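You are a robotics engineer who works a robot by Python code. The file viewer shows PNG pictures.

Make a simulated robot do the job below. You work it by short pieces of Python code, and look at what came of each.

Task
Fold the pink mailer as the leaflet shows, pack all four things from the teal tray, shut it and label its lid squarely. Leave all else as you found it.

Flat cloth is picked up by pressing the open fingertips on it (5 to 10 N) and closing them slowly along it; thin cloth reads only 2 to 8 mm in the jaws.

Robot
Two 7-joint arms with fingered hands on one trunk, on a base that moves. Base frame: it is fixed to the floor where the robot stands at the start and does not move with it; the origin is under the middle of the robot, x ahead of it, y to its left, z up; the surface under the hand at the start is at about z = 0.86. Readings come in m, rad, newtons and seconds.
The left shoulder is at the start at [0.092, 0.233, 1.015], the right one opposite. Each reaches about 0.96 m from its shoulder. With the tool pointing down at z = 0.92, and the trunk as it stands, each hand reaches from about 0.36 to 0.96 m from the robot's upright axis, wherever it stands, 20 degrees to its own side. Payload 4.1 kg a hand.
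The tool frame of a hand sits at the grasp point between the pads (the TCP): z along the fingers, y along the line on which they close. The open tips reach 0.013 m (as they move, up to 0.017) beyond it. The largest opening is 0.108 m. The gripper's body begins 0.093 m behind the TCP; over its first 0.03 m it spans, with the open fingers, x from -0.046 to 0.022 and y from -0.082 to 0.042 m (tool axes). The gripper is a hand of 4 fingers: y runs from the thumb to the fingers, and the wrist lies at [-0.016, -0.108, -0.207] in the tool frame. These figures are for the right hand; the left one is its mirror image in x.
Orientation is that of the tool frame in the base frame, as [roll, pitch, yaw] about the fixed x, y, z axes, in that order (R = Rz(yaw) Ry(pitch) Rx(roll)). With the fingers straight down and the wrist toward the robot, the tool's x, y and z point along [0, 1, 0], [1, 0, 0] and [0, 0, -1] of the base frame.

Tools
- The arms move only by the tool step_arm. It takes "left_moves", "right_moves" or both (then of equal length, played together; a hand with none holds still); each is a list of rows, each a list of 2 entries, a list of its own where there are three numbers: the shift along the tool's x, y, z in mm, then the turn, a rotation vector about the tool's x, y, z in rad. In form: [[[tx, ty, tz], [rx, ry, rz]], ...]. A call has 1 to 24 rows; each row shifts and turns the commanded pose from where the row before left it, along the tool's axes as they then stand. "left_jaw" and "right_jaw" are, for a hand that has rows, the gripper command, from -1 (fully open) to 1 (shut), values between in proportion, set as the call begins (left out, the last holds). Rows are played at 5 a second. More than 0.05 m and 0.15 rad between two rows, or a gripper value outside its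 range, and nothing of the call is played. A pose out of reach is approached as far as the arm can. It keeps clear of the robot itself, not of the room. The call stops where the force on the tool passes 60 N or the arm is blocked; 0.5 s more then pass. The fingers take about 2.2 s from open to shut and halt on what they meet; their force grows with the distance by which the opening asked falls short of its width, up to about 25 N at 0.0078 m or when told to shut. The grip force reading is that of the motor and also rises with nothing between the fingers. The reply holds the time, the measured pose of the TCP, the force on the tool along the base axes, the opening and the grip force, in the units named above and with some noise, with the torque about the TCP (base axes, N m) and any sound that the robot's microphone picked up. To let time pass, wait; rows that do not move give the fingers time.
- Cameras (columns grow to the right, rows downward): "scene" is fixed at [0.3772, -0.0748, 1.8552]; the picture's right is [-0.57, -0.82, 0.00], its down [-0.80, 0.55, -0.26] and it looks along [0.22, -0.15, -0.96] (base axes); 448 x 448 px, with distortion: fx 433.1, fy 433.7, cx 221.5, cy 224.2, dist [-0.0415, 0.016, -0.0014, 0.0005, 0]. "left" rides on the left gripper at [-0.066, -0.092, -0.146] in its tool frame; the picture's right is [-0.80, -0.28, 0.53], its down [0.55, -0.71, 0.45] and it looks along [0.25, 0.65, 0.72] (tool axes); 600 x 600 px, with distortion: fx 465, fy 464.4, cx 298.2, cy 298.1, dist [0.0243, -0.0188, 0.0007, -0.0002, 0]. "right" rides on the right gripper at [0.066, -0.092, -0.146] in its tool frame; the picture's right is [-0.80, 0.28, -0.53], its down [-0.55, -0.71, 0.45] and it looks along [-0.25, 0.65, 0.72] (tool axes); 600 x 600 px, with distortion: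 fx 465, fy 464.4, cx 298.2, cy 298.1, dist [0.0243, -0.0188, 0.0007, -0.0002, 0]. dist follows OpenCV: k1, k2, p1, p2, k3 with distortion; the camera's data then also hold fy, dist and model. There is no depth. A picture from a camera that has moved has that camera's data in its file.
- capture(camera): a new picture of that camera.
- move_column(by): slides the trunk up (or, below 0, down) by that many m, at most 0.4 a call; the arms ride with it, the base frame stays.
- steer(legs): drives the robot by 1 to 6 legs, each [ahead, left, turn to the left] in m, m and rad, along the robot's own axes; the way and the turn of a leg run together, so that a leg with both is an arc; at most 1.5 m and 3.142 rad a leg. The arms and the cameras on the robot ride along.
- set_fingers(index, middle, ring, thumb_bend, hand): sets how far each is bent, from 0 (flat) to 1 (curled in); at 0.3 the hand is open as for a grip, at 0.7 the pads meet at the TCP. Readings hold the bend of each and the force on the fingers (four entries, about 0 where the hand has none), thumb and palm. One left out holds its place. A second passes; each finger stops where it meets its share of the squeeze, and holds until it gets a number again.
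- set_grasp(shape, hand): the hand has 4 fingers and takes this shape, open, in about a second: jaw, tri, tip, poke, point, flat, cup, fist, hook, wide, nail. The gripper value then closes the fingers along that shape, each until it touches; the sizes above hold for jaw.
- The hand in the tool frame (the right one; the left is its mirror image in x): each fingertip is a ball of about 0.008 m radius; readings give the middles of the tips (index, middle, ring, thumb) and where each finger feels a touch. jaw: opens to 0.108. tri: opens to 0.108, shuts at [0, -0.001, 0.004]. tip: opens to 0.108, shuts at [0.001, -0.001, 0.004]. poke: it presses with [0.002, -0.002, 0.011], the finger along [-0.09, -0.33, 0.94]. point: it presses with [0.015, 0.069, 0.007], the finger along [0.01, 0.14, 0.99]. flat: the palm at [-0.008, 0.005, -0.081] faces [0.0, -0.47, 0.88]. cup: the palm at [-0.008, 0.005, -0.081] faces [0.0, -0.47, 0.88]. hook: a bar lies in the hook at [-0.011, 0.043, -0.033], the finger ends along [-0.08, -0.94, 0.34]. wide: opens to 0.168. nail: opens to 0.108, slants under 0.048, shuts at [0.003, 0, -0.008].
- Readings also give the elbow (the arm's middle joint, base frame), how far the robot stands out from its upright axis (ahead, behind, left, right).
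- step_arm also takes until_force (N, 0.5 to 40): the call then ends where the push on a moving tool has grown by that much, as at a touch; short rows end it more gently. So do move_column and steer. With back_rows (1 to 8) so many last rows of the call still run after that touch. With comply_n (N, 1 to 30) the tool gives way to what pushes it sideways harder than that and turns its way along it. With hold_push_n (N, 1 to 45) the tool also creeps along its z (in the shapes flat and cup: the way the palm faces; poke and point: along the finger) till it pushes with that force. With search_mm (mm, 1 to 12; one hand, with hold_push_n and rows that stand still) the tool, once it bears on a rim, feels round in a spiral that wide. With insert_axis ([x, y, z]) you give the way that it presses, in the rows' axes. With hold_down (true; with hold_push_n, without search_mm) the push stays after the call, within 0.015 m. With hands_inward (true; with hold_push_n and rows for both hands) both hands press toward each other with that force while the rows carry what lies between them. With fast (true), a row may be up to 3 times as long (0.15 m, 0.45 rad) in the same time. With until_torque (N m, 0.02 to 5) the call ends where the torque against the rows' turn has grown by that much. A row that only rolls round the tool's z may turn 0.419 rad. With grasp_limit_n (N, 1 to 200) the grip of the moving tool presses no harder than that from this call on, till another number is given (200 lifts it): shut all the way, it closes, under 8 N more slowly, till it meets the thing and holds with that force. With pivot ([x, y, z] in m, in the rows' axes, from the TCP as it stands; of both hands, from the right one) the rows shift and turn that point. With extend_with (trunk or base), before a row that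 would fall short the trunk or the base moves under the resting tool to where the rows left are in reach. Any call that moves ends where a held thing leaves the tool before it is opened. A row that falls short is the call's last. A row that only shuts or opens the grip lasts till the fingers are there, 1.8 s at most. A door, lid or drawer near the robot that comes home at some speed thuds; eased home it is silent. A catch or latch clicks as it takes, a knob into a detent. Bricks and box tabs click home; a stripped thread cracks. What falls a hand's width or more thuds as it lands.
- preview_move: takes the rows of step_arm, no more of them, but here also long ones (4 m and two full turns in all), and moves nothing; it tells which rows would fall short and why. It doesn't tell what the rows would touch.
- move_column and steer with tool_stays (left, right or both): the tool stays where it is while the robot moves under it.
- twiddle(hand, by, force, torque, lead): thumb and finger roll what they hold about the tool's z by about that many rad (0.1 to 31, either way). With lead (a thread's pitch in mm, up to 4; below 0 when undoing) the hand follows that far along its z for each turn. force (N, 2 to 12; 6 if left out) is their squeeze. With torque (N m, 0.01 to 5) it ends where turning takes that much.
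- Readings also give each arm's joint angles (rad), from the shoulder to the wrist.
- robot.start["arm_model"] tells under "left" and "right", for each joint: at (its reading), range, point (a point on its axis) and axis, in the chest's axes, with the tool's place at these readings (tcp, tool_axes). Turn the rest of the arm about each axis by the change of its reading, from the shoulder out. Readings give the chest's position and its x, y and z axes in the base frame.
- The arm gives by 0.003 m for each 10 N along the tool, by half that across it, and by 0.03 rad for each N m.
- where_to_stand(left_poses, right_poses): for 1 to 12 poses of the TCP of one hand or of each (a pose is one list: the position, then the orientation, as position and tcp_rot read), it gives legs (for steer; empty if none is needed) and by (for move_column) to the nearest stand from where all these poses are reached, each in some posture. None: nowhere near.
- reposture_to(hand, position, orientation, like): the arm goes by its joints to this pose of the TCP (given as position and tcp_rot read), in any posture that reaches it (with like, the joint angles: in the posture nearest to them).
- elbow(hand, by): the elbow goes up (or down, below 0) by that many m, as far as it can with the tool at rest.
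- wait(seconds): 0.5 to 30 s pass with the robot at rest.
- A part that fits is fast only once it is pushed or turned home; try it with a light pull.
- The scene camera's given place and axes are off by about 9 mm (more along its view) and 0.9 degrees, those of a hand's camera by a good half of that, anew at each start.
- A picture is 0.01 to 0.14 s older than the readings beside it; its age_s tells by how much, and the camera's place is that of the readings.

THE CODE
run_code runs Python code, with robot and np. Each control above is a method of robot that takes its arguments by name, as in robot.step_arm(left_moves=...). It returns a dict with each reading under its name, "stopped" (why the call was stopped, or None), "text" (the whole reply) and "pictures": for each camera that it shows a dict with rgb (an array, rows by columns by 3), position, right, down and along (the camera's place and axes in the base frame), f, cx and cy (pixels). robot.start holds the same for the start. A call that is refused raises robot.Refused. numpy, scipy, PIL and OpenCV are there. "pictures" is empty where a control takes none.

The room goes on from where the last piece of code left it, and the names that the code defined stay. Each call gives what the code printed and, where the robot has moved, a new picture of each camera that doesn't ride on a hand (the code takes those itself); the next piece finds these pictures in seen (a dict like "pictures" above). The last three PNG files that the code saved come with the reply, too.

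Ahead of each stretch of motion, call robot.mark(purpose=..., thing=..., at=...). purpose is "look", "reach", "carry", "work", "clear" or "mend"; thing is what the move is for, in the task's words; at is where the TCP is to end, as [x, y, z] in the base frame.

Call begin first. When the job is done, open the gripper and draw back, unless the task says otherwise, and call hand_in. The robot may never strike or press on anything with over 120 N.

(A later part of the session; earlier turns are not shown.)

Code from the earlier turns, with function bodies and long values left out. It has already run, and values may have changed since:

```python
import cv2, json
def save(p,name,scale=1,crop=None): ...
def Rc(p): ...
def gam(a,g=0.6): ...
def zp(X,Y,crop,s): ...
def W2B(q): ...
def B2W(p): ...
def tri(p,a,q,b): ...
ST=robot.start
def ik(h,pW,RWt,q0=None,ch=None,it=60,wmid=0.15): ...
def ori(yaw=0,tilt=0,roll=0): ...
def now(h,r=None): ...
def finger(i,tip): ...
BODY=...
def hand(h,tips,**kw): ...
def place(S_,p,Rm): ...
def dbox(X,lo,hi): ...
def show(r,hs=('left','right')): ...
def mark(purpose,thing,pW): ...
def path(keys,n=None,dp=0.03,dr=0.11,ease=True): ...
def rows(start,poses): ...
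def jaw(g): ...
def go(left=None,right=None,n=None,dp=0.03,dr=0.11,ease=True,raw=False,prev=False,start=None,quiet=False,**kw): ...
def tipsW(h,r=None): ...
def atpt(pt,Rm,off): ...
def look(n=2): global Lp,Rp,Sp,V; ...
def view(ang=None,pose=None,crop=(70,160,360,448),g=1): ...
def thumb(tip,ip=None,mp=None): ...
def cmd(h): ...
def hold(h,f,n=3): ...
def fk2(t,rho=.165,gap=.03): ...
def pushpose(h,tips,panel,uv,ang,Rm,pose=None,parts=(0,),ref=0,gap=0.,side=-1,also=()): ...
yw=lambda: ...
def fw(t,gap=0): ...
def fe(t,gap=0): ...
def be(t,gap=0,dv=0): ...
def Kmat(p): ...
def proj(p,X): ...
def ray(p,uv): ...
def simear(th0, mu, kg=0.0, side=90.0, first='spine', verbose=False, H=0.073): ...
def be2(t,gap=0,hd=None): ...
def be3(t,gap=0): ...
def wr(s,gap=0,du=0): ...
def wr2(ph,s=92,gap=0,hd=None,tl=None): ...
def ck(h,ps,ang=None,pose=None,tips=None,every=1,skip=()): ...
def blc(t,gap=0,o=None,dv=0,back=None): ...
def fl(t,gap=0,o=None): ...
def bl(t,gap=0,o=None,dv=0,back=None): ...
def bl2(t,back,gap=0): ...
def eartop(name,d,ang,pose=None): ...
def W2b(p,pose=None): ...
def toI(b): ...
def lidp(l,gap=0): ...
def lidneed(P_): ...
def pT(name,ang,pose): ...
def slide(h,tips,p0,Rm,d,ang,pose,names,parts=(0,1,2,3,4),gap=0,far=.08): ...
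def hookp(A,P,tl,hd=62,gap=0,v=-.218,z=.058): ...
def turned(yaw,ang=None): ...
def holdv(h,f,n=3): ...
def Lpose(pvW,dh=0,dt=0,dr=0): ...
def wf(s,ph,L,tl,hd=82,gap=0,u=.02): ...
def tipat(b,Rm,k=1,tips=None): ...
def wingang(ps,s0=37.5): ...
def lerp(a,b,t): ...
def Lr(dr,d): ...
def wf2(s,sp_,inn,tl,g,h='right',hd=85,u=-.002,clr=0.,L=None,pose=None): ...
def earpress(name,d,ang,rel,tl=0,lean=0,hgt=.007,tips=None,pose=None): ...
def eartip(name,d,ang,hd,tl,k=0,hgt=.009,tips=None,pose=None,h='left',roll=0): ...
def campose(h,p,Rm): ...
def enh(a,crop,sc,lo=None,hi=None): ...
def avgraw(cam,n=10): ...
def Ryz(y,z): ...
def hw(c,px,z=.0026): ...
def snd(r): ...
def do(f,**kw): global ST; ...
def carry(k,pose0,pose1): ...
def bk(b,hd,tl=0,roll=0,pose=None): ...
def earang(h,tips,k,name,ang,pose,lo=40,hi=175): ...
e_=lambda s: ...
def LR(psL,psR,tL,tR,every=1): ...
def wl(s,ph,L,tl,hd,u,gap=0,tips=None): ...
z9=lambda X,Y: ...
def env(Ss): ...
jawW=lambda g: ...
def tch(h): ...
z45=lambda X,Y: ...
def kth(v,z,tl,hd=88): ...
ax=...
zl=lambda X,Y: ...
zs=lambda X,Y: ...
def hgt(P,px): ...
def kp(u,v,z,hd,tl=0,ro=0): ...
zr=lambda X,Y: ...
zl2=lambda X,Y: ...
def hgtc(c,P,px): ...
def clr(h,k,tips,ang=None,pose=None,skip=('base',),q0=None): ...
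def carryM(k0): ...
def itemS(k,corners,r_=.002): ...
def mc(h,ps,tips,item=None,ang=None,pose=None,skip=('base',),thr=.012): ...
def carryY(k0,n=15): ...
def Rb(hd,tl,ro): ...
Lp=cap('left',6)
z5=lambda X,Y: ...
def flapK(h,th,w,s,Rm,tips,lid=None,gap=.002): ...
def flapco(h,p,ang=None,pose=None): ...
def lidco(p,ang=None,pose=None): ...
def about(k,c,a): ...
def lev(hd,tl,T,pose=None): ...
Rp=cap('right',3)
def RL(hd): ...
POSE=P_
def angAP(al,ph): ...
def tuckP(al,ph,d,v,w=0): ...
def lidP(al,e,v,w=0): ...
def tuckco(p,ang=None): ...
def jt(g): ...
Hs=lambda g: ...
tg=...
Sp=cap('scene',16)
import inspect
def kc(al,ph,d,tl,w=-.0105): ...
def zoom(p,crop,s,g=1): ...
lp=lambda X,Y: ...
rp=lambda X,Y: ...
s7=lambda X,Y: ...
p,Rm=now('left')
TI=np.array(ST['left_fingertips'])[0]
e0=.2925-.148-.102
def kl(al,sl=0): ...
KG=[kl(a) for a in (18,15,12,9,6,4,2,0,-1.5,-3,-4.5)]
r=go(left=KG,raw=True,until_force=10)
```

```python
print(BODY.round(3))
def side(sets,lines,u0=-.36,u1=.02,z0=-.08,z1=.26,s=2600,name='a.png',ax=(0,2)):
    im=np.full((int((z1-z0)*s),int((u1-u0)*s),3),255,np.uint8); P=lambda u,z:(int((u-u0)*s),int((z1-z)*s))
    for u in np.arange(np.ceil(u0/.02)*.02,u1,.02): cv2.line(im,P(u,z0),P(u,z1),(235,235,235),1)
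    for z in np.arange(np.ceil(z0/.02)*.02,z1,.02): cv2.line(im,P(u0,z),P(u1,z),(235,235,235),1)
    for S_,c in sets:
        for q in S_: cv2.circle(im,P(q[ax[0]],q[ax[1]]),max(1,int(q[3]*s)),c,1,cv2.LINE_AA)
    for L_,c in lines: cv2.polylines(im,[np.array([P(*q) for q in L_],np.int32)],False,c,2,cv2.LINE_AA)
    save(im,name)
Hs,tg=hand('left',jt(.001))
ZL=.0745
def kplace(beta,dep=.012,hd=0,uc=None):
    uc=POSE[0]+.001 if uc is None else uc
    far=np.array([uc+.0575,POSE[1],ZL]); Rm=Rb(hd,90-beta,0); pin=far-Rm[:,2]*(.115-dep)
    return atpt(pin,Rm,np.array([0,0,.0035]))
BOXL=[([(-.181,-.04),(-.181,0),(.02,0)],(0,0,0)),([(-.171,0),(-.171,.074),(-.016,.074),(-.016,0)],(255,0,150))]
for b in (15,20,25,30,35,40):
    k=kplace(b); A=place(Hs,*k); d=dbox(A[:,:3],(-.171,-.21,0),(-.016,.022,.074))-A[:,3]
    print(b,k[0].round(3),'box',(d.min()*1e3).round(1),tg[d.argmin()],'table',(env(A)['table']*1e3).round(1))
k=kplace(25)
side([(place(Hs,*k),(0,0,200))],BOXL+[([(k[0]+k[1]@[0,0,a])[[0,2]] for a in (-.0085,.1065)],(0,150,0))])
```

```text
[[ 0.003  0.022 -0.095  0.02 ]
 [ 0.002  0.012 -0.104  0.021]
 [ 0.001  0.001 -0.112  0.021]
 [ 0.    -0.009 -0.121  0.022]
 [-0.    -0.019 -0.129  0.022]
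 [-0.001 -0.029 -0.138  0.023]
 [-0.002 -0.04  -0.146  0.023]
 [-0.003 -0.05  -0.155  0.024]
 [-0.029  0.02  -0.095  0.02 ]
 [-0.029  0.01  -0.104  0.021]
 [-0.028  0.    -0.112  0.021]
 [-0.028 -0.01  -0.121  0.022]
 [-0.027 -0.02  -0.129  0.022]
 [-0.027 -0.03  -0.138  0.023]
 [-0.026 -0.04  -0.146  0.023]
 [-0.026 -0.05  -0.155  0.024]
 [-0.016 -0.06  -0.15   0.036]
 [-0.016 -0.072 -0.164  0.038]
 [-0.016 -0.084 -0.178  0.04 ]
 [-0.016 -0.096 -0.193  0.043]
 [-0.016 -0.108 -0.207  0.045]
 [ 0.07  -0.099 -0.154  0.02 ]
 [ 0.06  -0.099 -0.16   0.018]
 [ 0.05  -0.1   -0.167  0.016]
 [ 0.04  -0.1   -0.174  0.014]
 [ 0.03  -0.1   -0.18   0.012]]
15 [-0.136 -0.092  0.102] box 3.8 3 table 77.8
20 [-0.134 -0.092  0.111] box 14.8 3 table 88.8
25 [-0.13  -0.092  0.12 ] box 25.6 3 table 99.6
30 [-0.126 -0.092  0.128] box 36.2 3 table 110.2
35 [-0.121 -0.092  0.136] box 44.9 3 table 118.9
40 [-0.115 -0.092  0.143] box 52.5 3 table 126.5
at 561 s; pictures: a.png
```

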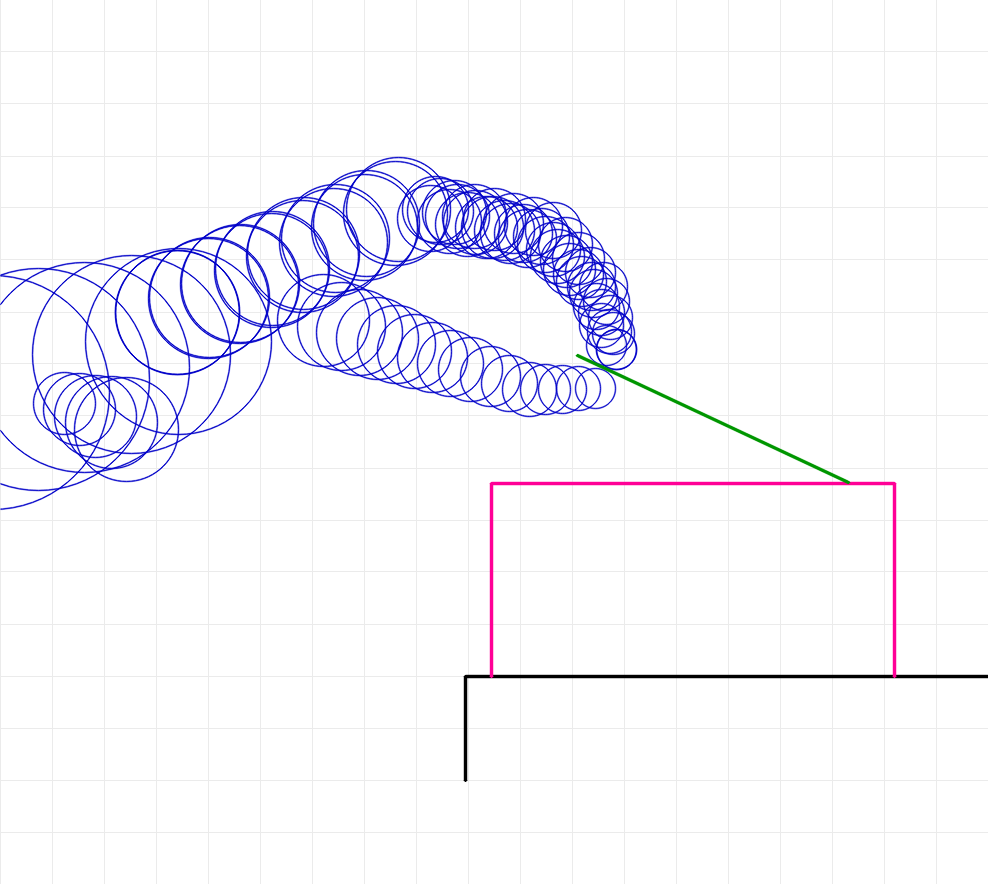

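```python
LA,LB,LC=np.array([-0.164,0.401,.072]),np.array([-0.154,0.326,.072]),np.array([-0.0405,0.339,.072])
def kpick(dep=.012,tl=88,hd=6.6,dv=0,dz=0):
    e=(LC-LB)/np.linalg.norm(LC-LB); l=(LA-LB)/np.linalg.norm(LA-LB)
    return atpt((LA+LB)/2+e*dep+l*dv+[0,0,dz],ori(hd,tl,0),np.array([0,0,.0035]))
K1=kpick(); print(K1[0])
p,Rm=now('left')
way=[(p+[-.015,.02,.045],ori(0,36,0)),(np.array([-.2,.1,.13]),ori(3,60,0)),(K1[0]+[-.06,-.04,.01],ori(6.6,84,0)),kpick(-.02),K1]
ps=go(left=way,prev=True,dp=.045,dr=.13)
go(left=[K1,kplace(17)],raw=True,prev=True)
q=np.array(ST['left_joint angles'])
for i,k in enumerate(ps):
    q,e1,e2,m,pts=ik('left',*k,q,it=14,wmid=.06)
    if i%2==0 or i==len(ps)-1: print(i,k[0].round(3),q.round(2),round(e1,4),round(e2,3),'elbow',pts[3].round(3),'wrist',pts[5].round(3))
```

```text
[-0.1506  0.3645  0.0721]
15 rows every row is in reach
left fingertips at the last pose, as now bent (base frame): [[0.523, 0.299, 0.961], [0.527, 0.318, 0.964], [0.525, 0.335, 0.961], [0.52, 0.316, 0.869]]
2 rows every row is in reach
left fingertips at the last pose, as now bent (base frame): [[0.413, -0.145, 0.993], [0.419, -0.127, 0.996], [0.419, -0.11, 0.994], [0.389, -0.121, 0.906]]
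Traceback (most recent call last):
  File "code381", line 12, in <module>
    q,e1,e2,m,pts=ik('left',*k,q,it=14,wmid=.06)
                  ~~^^^^^^^^^^^^^^^^^^^^^^^^^^^^
TypeError: ik() got multiple values for argument 'it'
at 561 s; pictures: scene
```

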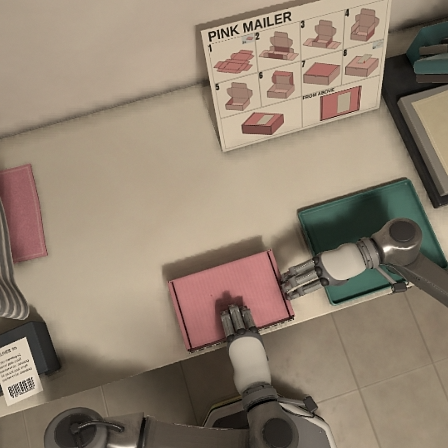

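```python
q=np.array(ST['left_joint angles']); print(B2W(ST['left_elbow']))
for i,k in enumerate(ps['left']):
    q,e1,e2,m,pts=ik('left',*k,q,it=14,wmid=.06)
    if i%2==0: print(i,k[0].round(3),q.round(2),round(e1,4),round(e2,3),'elbow',pts[3].round(3),'wrist',pts[5].round(3))
save(gam(Rp['rgb'],.8),'r.png',1.7)
print(B2W(Rp['position']))
save(zoom(Sp,(0,150,200,448),3.3,.8),'s.png')
```

```text
[-0.2607  0.2454  0.1854]
0 [-0.159 -0.089  0.091] [ 0.9   0.35 -1.67  2.12 -0.36 -1.95  1.77] 0.0 0.0 elbow [-0.268  0.249  0.184] wrist [-0.362 -0.072  0.207]
2 [-0.174 -0.055  0.118] [ 0.82  0.41 -1.67  2.19 -0.6  -1.98  1.67] 0.0 0.0 elbow [-0.29   0.277  0.166] wrist [-0.39  -0.04   0.207]
4 [-0.191  0.022  0.127] [ 0.68  0.6  -1.69  2.24 -0.94 -1.9   1.64] 0.0 0.0 elbow [-0.34   0.355  0.155] wrist [-0.42   0.032  0.175]
6 [-0.201  0.116  0.13 ] [ 0.52  0.86 -1.66  2.22 -1.24 -1.76  1.8 ] 0.0 0.0 elbow [-0.408  0.447  0.179] wrist [-0.435  0.119  0.132]
8 [-0.207  0.207  0.114] [ 0.38  1.06 -1.57  2.08 -1.44 -1.71  2.09] 0.0 0.0 elbow [-0.467  0.503  0.216] wrist [-0.438  0.203  0.076]
10 [-0.21   0.289  0.092] [ 0.27  1.15 -1.47  1.86 -1.56 -1.75  2.38] 0.0 0.0 elbow [-0.505  0.523  0.234] wrist [-0.433  0.28   0.02 ]
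12 [-0.197  0.351  0.075] [ 0.2   1.15 -1.36  1.63 -1.61 -1.78  2.61] 0.0 0.0 elbow [-0.52   0.525  0.232] wrist [-0.409  0.343 -0.023]
14 [-0.151  0.364  0.072] [ 0.23  1.12 -1.27  1.52 -1.6  -1.69  2.68] 0.0 0.0 elbow [-0.508  0.517  0.222] wrist [-0.362  0.356 -0.029]
[-0.1743 -0.403   0.1078]
at 561 s; pictures: r.png, s.png
```

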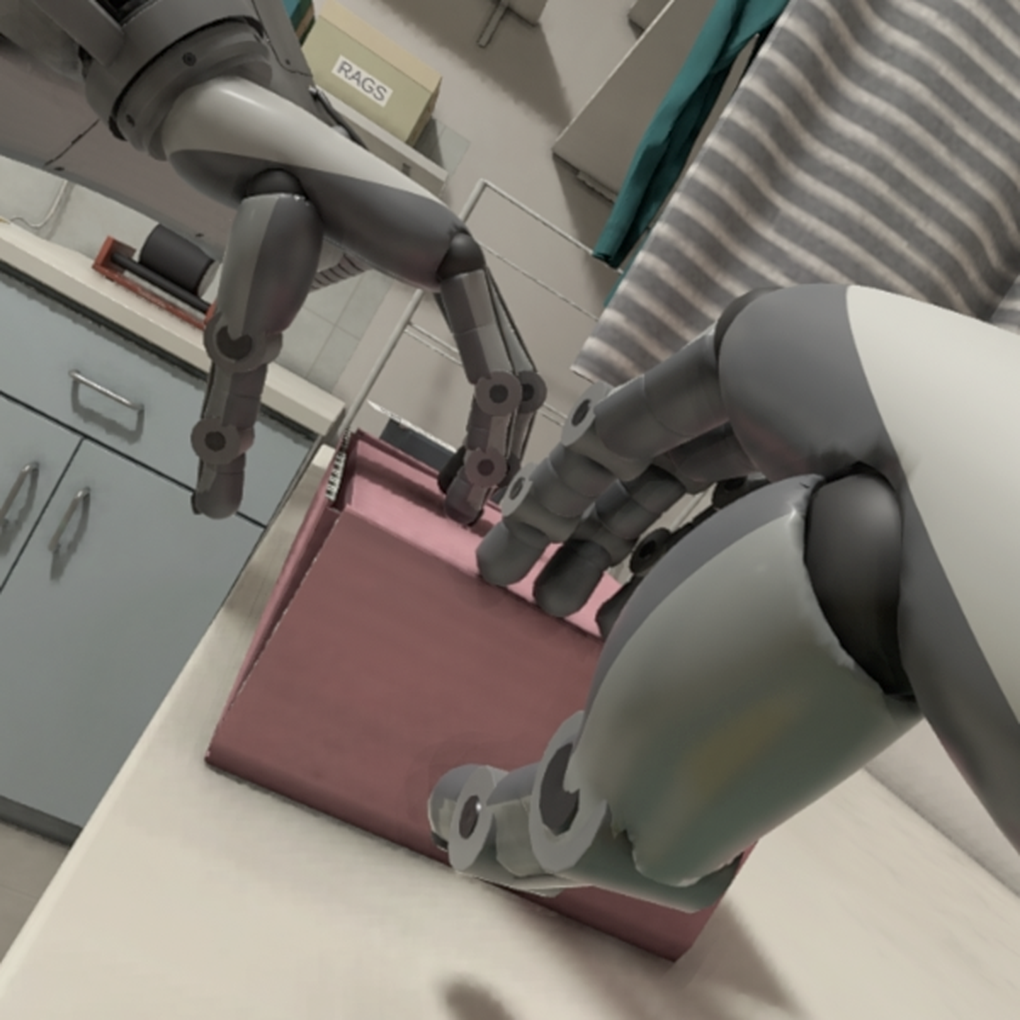

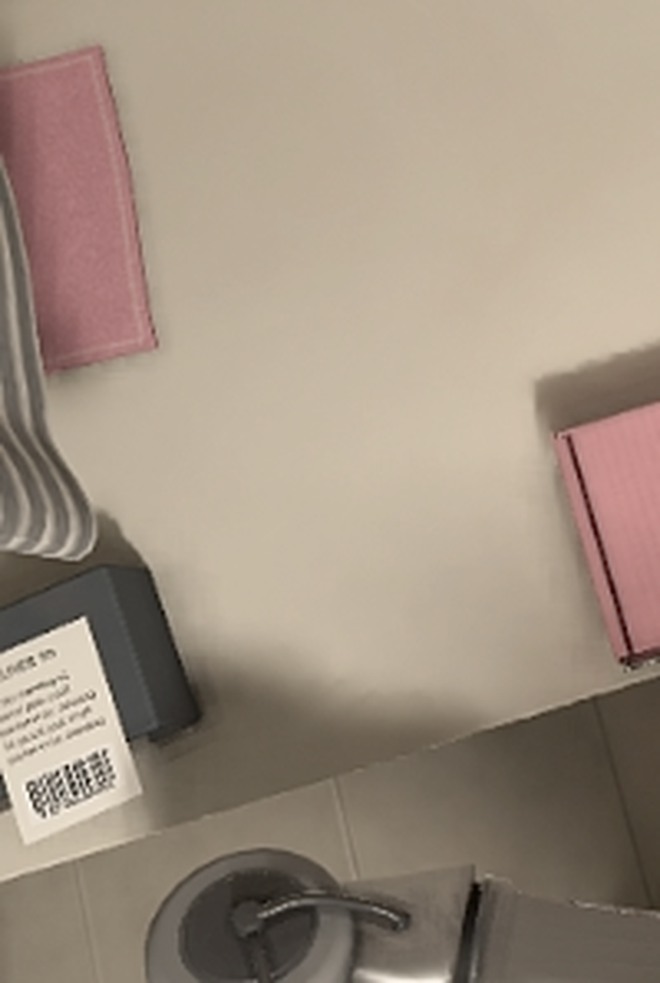

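```python
print('cabinet foot',hw(Rp,[0,797/1.7],-.86).round(2),hw(Rp,[70/1.7,840/1.7],-.86).round(2))
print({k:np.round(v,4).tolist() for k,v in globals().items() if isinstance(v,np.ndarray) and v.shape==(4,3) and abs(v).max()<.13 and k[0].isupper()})
mark('clear','pink mailer lid',now('left')[0])
r=do(robot.set_grasp,shape='tri',hand='left'); show(r)
print(ST['left_fingertips'],[W2b(t).round(4) for t in tipsW('left')])
look(3); view()
```

```text
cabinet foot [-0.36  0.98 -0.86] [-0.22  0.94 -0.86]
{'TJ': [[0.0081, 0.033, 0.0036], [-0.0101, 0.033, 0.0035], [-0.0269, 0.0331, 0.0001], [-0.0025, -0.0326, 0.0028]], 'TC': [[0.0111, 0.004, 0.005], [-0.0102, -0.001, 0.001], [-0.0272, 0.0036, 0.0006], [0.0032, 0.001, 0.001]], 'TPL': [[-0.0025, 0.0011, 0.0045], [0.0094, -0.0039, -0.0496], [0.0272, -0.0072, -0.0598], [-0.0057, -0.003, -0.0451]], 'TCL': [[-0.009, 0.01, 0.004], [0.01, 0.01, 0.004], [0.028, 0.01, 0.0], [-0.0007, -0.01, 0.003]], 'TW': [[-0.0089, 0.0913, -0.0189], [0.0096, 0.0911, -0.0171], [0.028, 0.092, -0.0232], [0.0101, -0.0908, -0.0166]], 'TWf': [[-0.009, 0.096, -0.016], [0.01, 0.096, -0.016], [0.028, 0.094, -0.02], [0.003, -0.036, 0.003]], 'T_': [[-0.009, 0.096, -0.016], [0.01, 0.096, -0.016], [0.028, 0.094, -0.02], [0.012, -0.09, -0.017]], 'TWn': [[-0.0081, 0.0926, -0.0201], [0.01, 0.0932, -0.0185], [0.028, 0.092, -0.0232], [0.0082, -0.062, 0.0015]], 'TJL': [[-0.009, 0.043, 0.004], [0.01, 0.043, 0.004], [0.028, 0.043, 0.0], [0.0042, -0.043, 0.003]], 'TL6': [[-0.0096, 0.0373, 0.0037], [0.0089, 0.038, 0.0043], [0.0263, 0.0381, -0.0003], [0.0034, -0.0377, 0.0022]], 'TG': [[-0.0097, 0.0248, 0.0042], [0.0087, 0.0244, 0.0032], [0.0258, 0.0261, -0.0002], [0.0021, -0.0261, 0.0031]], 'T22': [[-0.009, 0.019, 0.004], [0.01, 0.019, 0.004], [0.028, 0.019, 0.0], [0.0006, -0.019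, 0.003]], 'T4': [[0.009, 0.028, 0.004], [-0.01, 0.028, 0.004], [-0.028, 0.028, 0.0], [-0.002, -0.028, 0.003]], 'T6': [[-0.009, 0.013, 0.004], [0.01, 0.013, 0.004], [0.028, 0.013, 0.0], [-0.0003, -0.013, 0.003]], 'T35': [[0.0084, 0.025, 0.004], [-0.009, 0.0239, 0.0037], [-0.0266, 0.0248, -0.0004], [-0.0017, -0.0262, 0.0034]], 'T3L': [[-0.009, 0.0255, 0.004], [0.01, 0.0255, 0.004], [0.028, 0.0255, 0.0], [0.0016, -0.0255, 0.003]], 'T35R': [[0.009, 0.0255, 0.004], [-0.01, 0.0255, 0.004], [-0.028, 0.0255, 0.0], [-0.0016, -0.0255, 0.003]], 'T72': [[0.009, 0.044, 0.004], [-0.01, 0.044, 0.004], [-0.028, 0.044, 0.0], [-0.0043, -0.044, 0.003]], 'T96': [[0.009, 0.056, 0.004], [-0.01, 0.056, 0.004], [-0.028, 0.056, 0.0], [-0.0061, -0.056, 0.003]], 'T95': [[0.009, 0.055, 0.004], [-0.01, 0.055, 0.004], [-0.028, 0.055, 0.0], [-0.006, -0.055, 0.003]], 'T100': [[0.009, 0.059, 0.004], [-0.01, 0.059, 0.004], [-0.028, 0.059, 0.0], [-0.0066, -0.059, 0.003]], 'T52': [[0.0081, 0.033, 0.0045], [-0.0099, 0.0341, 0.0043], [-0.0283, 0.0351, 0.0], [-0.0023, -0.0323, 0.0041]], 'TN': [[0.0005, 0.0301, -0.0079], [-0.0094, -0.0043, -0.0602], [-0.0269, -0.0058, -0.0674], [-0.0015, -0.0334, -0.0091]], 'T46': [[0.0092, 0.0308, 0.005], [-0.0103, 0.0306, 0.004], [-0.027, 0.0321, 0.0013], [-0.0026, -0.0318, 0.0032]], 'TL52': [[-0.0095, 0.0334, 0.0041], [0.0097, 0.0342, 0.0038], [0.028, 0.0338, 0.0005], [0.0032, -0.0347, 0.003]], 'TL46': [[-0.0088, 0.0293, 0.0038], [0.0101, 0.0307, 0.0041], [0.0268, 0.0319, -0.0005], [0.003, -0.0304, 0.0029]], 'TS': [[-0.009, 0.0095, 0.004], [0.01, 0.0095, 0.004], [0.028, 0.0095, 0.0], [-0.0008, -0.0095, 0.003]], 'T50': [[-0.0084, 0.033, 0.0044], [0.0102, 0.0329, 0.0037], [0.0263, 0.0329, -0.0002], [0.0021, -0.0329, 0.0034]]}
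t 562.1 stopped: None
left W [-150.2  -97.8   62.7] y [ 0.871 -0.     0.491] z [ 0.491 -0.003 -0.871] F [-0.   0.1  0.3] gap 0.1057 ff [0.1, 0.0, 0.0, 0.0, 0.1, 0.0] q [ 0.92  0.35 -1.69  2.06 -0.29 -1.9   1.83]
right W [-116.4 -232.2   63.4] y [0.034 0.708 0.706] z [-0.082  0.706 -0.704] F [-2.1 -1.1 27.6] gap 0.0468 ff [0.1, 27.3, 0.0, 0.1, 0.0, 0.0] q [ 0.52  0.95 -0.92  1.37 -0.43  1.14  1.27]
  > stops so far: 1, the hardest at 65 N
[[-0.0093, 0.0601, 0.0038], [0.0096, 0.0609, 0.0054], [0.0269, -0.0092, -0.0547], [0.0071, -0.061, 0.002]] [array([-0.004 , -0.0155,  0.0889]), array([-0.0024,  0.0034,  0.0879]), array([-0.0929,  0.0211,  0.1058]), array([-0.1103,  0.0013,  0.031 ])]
at 562 s; pictures: scene, l.png, r.png, s.png
```

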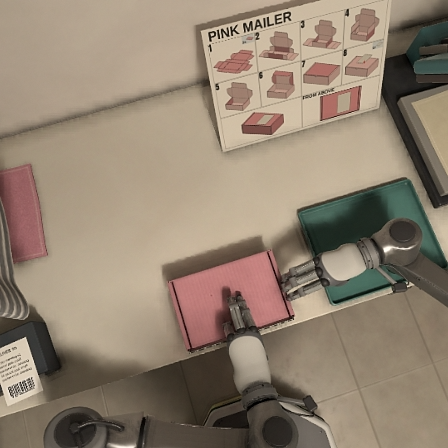

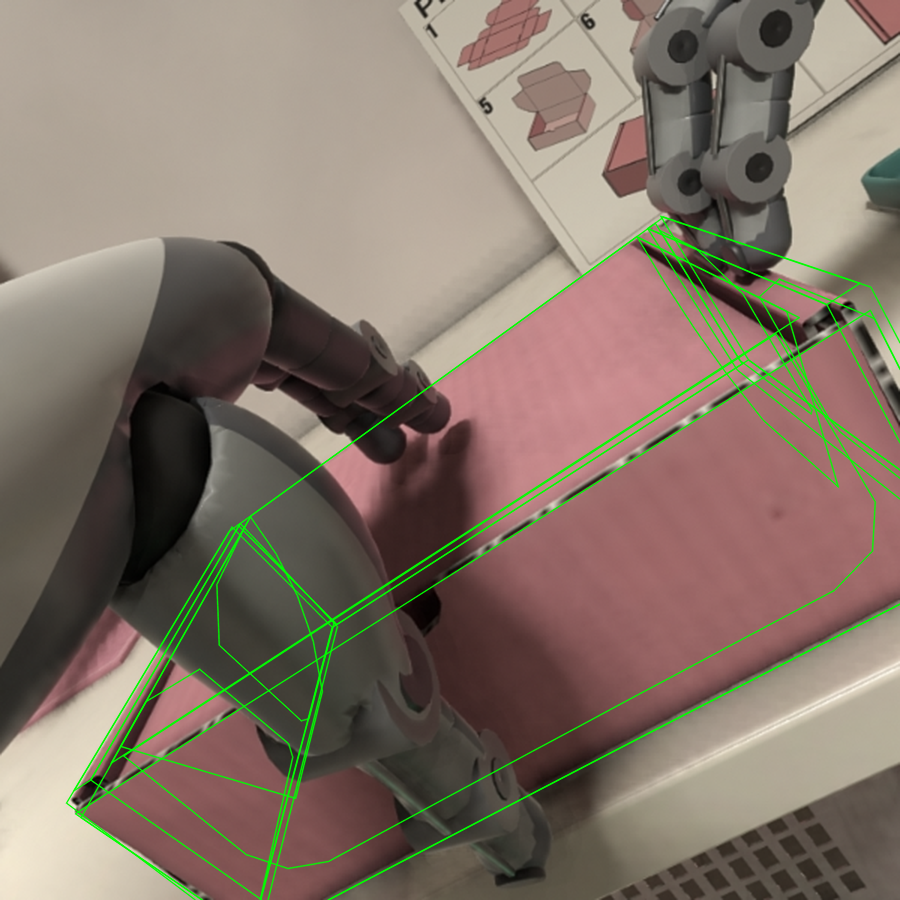

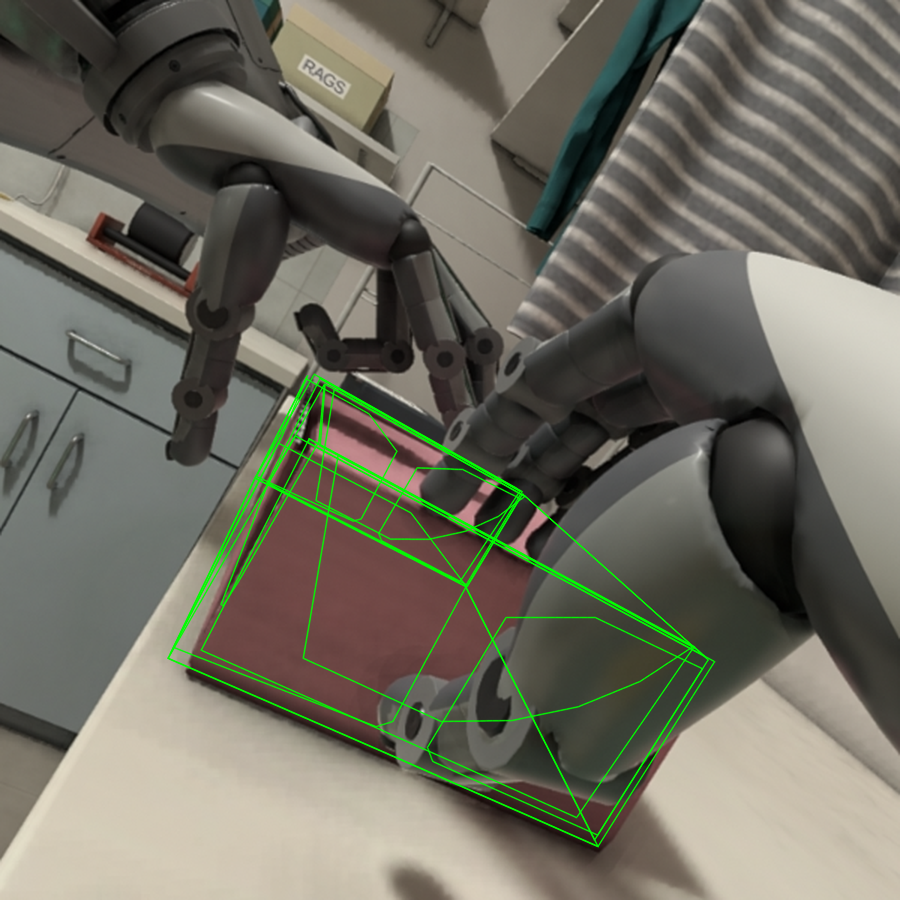

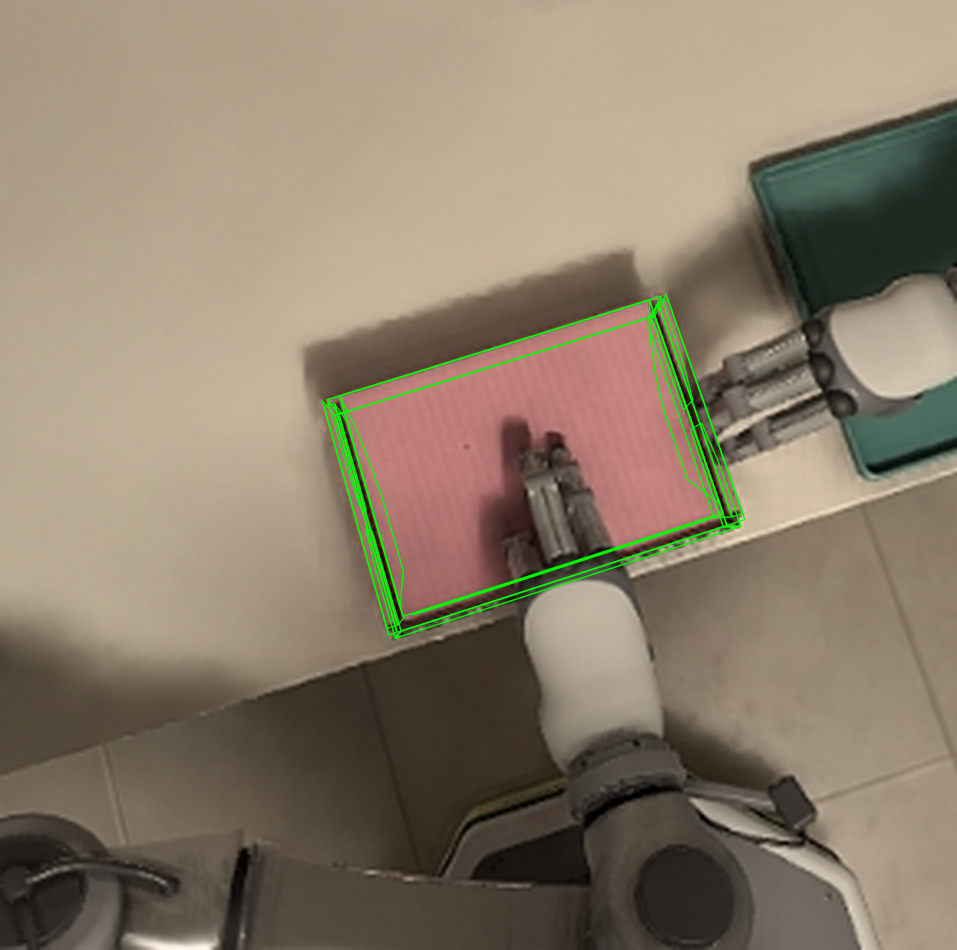

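```python
TTRI=lambda g: np.array([[-.009,g/2+.008,.004],[.0096,g/2+.008,.004],[.027,-.009,-.055],[-.001+.008*g/.108,-g/2-.008,.003]])
p,Rm=now('left'); pr,Rr=cmd('right')
PK=np.array([.002,-.002,.011])
KW=atpt((-.05,-.175,.128),Rb(90,35,0),PK)
wayL=[(p+[-.015,.012,.04],ori(0,34,0)),(np.array([-.2,.08,.135]),ori(3,58,0)),(K1[0]+[-.06,-.05,.012],ori(6.6,83,0)),kpick(-.032)]
wayR=[(now('right')[0]+[0,-.003,.03],Rr),(now('right')[0]+[.03,.015,.068],lerp((pr,Rr),KW,.6)[1]),KW]
n=18
PL=path([(p,Rm)]+wayL,n); PR=path([(pr,Rr)]+wayR,12); PR=PR+[PR[-1]]*(n-12)
mc('left',PL,TTRI(.07),thr=.015); mc('right',PR,np.array(ST['right_fingertips']),thr=.012)
print(np.abs(np.array([np.linalg.norm(a[0]) for a in rows((p,Rm),PL)])).round(0), np.array([np.linalg.norm(a[1]) for a in rows((p,Rm),PL)]).round(2))
go(left=PL,right=PR,raw=True,prev=True,start={'right':(pr,Rr)});
```

```text
0 hand:front 13
0 hand:spineR 0; 1 hand:sideR 10
[20. 20. 16. 22. 30. 36. 39. 37. 35. 35. 35. 34. 32. 30. 27. 23. 21. 18.] [0.03 0.04 0.05 0.06 0.08 0.08 0.09 0.08 0.07 0.07 0.06 0.06 0.06 0.05 0.05 0.04 0.04 0.03]
18 rows every row is in reach
left fingertips at the last pose, as now bent (base frame): [[0.478, 0.31, 0.992], [0.482, 0.327, 0.993], [0.424, 0.356, 0.926], [0.474, 0.326, 0.871]]
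right fingertips at the last pose, as now bent (base frame): [[0.459, -0.212, 1.003], [0.479, -0.216, 1.004], [0.495, -0.223, 1.007], [0.455, -0.265, 0.971]]
at 562 s; pictures: scene
```

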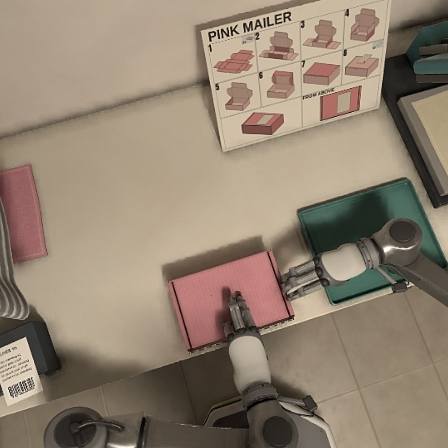

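```python
mark('reach','label',PL[-1][0])
r=go(left=PL,right=PR,raw=True,start={'right':(pr,Rr)},left_jaw=jaw(.036))
r=do(robot.set_grasp,shape='poke',hand='right'); show(r)
print(ST['left_fingertips'],ST['right_fingertips'],B2W(ST['left_elbow']))
look(3)
def ovl(p,polys,s=1.5,crop=None,g=1,col=(0,255,0)):
    crop=crop or (0,0,p['rgb'].shape[1],p['rgb'].shape[0]); im=zoom(p,crop,s,g)
    for Q in polys:
        Q=W2B(np.array(Q))
        for i in range(len(Q)):
            seg=np.linspace(Q[i],Q[(i+1)%len(Q)],12); c=(seg-p['position'])@Rc(p).T
            ok=(c[:,2]>0.02)&(np.hypot(c[:,0],c[:,1])<1.1*c[:,2])
            if ok.sum()<2: continue
            uv=((proj(p,seg[ok])+.5-crop[:2])*s-.5); cv2.polylines(im,[np.round(uv*8).astype(np.int32)],False,col,1,cv2.LINE_AA,3)
    return im
LQ=[LA,LB,LC,LA+LC-LB]
save(ovl(Lp,[LQ],g=.8),'l.png'); save(ovl(Rp,[LQ],g=.8),'r.png'); save(ovl(Sp,[LQ],3,(0,220,320,448)),'s.png')
```

```text
t 567.0 stopped: None
left W [-194.9  362.7   71.4] y [0.042 0.008 0.999] z [ 0.992  0.115 -0.042] F [0.3 0.1 0.5] gap 0.0366 ff [0.0, 0.0, 0.0, 0.0, 0.1, 0.0] q [ 0.16  1.16 -1.29  1.61 -1.63 -1.76  2.64]
right W [ -45.5 -179.3  129. ] y [0.017 0.839 0.543] z [-0.014  0.544 -0.839] F [0.1 0.6 0. ] gap 0.0458 ff [0.0, 0.0, 0.1, 0.1, 0.0, 0.1] q [ 0.8   0.95 -1.02  1.4  -0.59  0.96  1.53]
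  > left joints allow a turn about the tool's z of: [2.443, -0.524]
  > right joints allow a turn about the tool's z of: [4.189, -5.061]
  > stops so far: 1, the hardest at 65 N
t 568.6 stopped: None
left W [-194.8  362.9   71.4] y [0.042 0.008 0.999] z [ 0.992  0.118 -0.042] F [ 0.5 -0.3  0.3] gap 0.0366 ff [0.1, 0.0, 0.1, 0.0, 0.1, 0.0] q [ 0.16  1.16 -1.29  1.61 -1.63 -1.76  2.64]
right W [ -45.7 -178.9  129.4] y [0.017 0.839 0.543] z [-0.014  0.544 -0.839] F [-0.6  0.2 -0.4] gap 0.0 ff [0.0, 0.1, 0.1, 0.1, 0.0, 0.1] q [ 0.8   0.95 -1.02  1.4  -0.59  0.96  1.53]
  > stops so far: 1, the hardest at 65 N
[[-0.0086, 0.0246, 0.0052], [0.0095, 0.0264, 0.0036], [0.0265, -0.008, -0.0596], [0.002, -0.0268, 0.0032]] [[-0.0026, 0.0399, 0.0071], [-0.0106, -0.0028, -0.0457], [-0.0272, -0.008, -0.0537], [0.0093, 0.029, -0.0129]] [-0.5285  0.5254  0.2298]
at 569 s; pictures: scene, l.png, r.png, s.png
```

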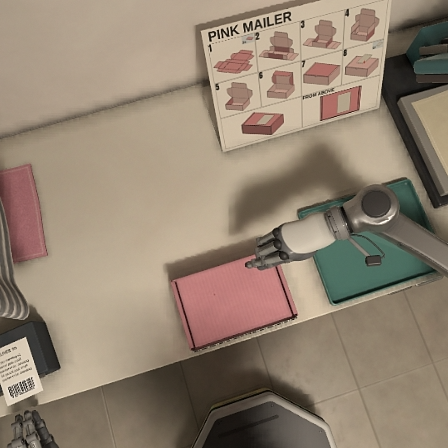

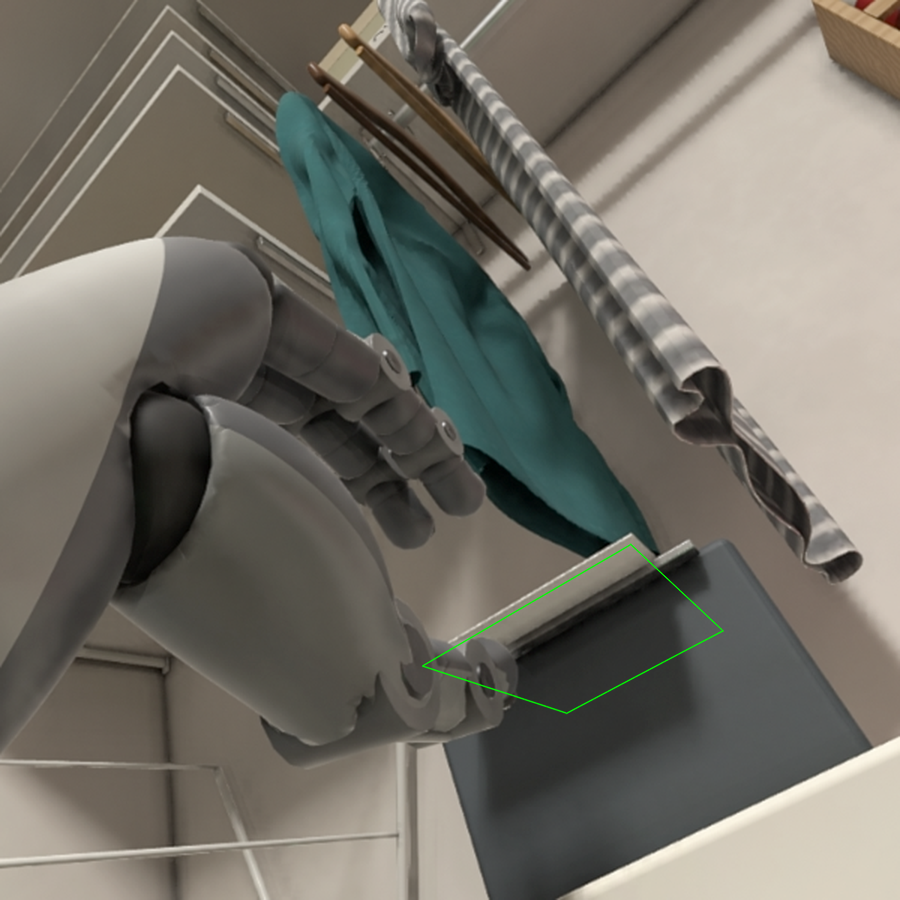

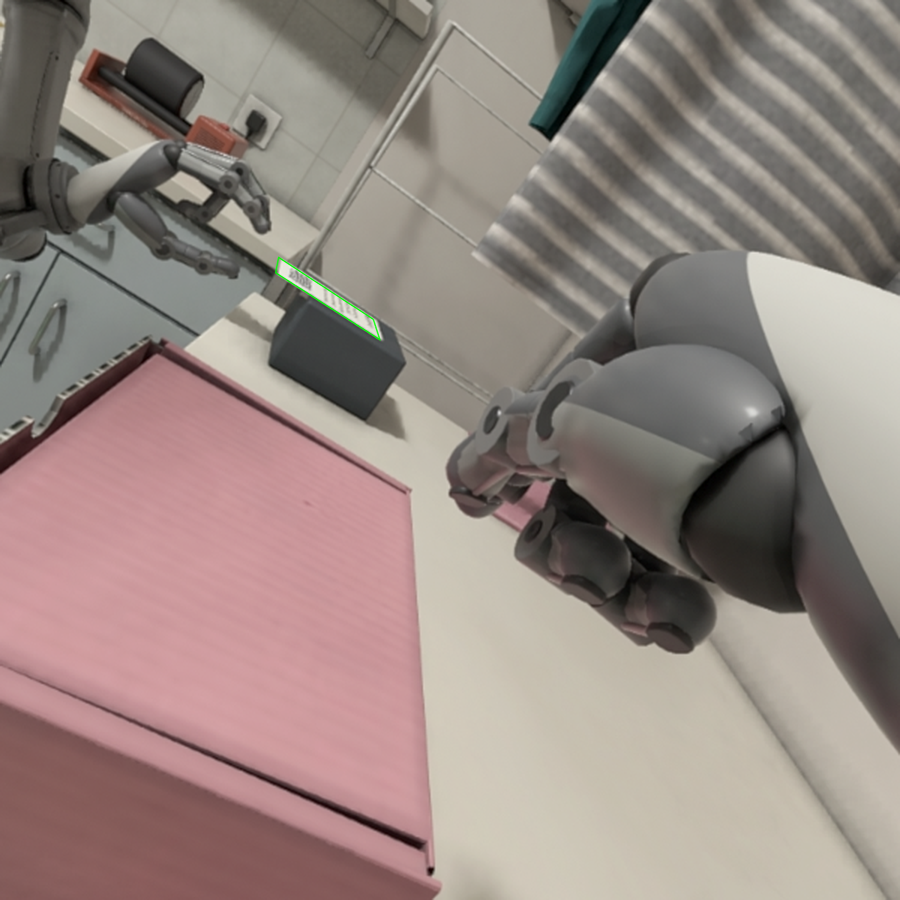

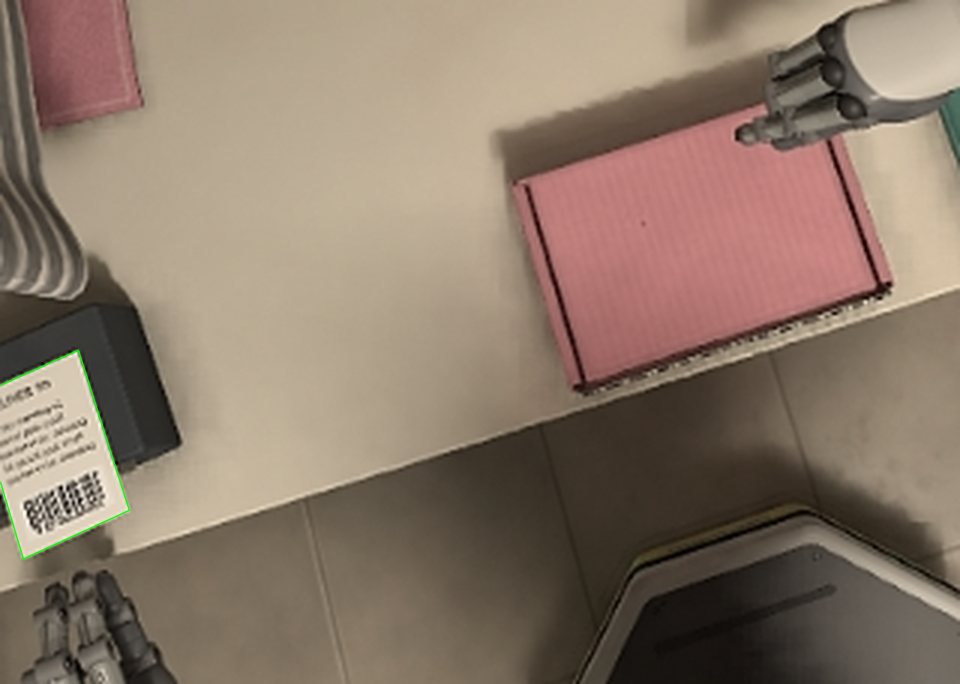

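```python
save(ovl(Lp,[LQ],4.5,(270,320,490,480),g=.8),'l.png'); save(ovl(Rp,[LQ],7,(130,110,280,250),g=.9),'r.png'); save(zoom(Sp,(0,320,80,448),8),'s.png')
print(ST['text'])
```

```text
time: 568.6
left_position: [0.4763, 0.3217, 0.9314]
left_tcp_rot: [1.613, 0.003, 1.392]
left_force: [0.4, -0.4, 0.3]
left_ft_torque: [-0.03, 0.01, -0.03]
left_finger_gap: 0.0366
left_grasp_force: 0.1
left_shape: tri
left_bend: [0.57, 0.57, 0.95, 0.56]
left_finger forces: [0.1, 0.0, 0.1, 0.0, 0.1, 0.0]
left_fingertips: [[-0.0086, 0.0246, 0.0052], [0.0095, 0.0264, 0.0036], [0.0265, -0.008, -0.0596], [0.002, -0.0268, 0.0032]]
left_joint angles: [0.155, 1.162, -1.288, 1.614, -1.634, -1.765, 2.637]
left_elbow: [0.2048, 0.5748, 1.0898]
right_position: [0.4602, -0.24, 0.9894]
right_tcp_rot: [2.567, -0.021, 2.838]
right_force: [-0.5, 0.4, -0.4]
right_ft_torque: [0.03, 0.02, -0.02]
right_finger_gap: 0.0
right_grasp_force: 0.0
right_shape: poke
right_bend: [0.42, 0.9, 0.92, 0.0]
right_finger forces: [0.0, 0.1, 0.1, 0.1, 0.0, 0.1]
right_fingertips: [[-0.0026, 0.0399, 0.0071], [-0.0106, -0.0028, -0.0457], [-0.0272, -0.008, -0.0537], [0.0093, 0.029, -0.0129]]
right_joint angles: [0.805, 0.953, -1.019, 1.401, -0.588, 0.962, 1.534]
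right_elbow: [0.0901, -0.5154, 1.1318]
trunk travel left (down, up): [-0.773, 0.167]
robot x, y, heading: [-0.0845, 0.0609, -0.291]
stands out: [0.663, 0.289, 0.648, 0.576]
chest position: [-0.0777, 0.0587, 1.2653]
chest axes: [[0.9577, -0.2877, -0.0031], [0.2877, 0.9577, -0.0005], [0.0031, -0.0005, 1.0]]
stops so far: 1, the hardest at 65 N
at 569 s; pictures: l.png, r.png, s.png
```

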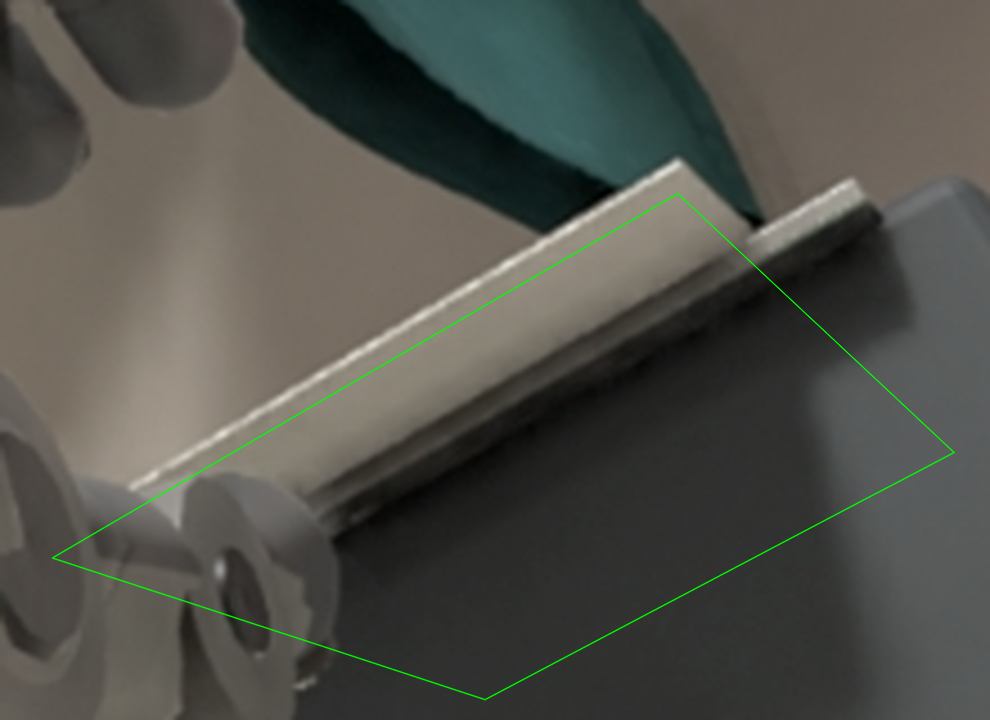

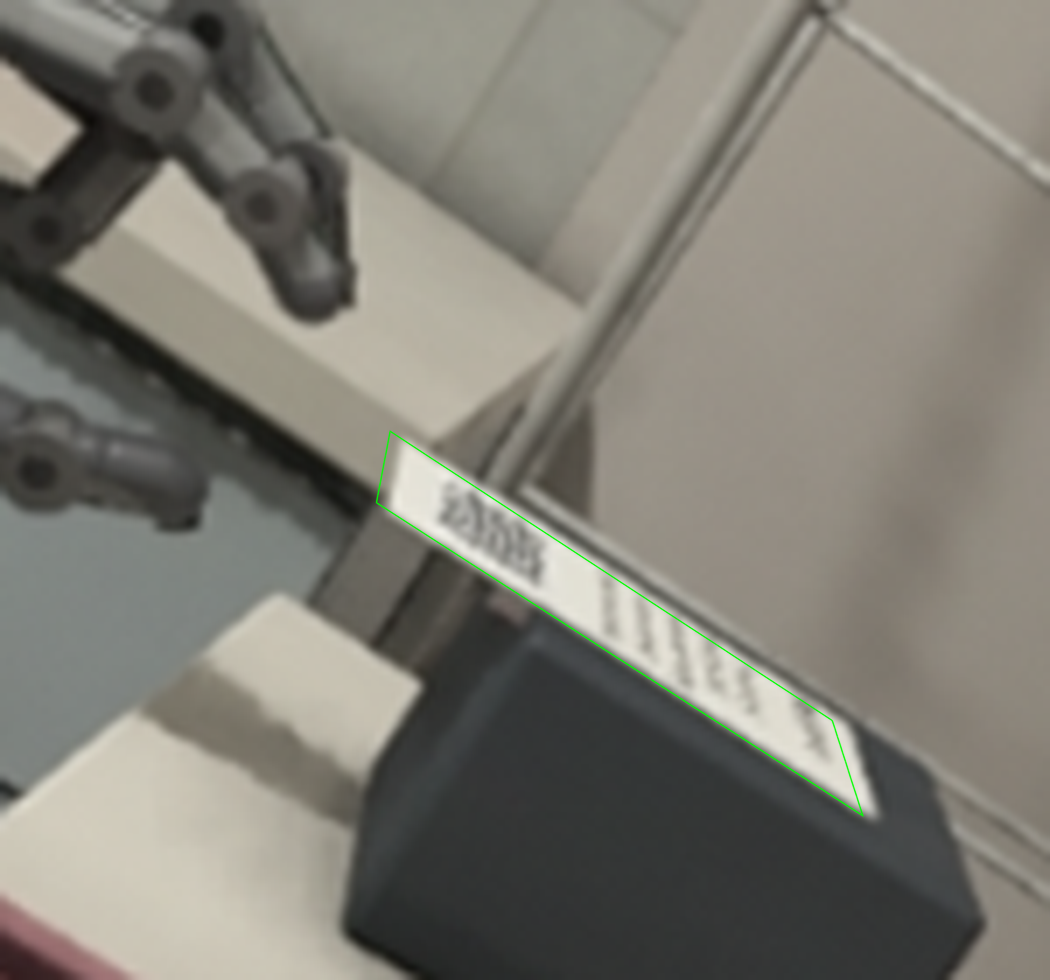

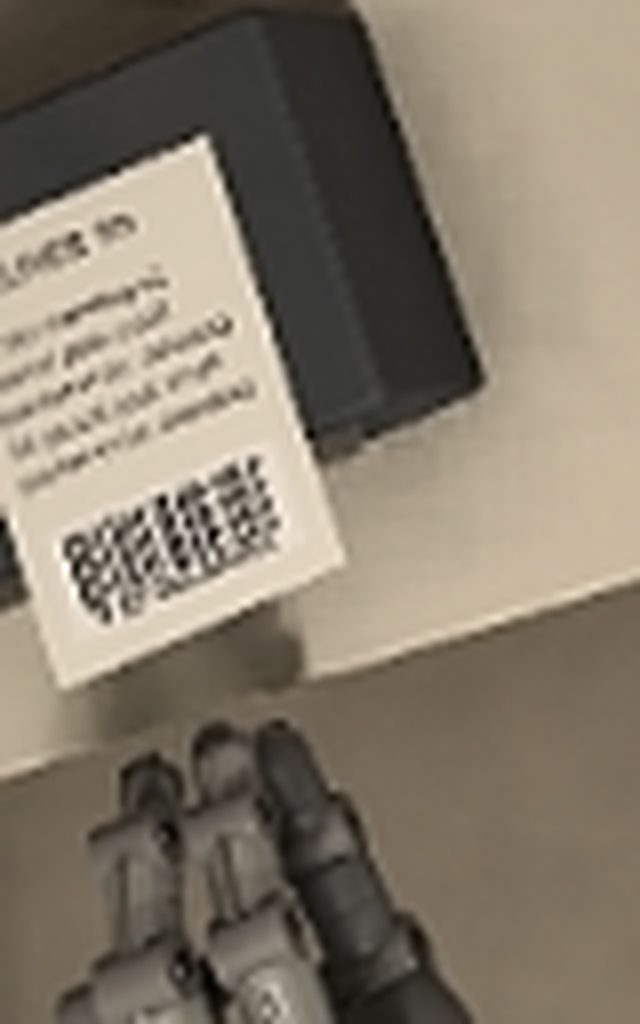

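```python
bl=zp(679,163,(270,320),4.5); bs=zp(347,563,(0,320),8); br=zp(383,507,(130,110),7)
print(tri(Lp,bl,Sp,bs),tri(Lp,bl,Rp,br),tri(Sp,bs,Rp,br))
T=tipsW('left'); print(T.round(4))
for t in T[[0,1,3]]: print(((proj(Rp,W2B(t))[0]+.5-[130,110])*7-.5).round(), ((proj(Sp,W2B(t))[0]+.5-[0,320])*8-.5).round(),((proj(Lp,W2B(t))[0]+.5-[270,320])*4.5-.5).round())
print(hw(Sp,bs,.073),hw(Sp,zp(62,692,(0,320),8),.073),hw(Sp,zp(207,133,(0,320),8),.073))
```

```text
(array([-0.1548,  0.3244,  0.0742]), np.float64(0.0004912833009744224)) (array([-0.1529,  0.3243,  0.0736]), np.float64(0.0026234821299536385)) (array([-0.1536,  0.3256,  0.0721]), np.float64(0.0025036032775053235))
[[-0.1876  0.3551  0.0958]
 [-0.1913  0.3729  0.0976]
 [-0.2574  0.3821  0.0658]
 [-0.193   0.365   0.0445]]
[313. 284.] [217. 746.] [168.  70.]
[317. 260.] [145. 785.] [  8. 147.]
[170. 478.] [270. 748.] [238. 610.]
[-0.1549  0.3251  0.073 ] [-0.1644  0.4006  0.073 ] [-0.0404  0.339   0.073 ]
at 569 s; pictures: none, as the robot has not moved
```

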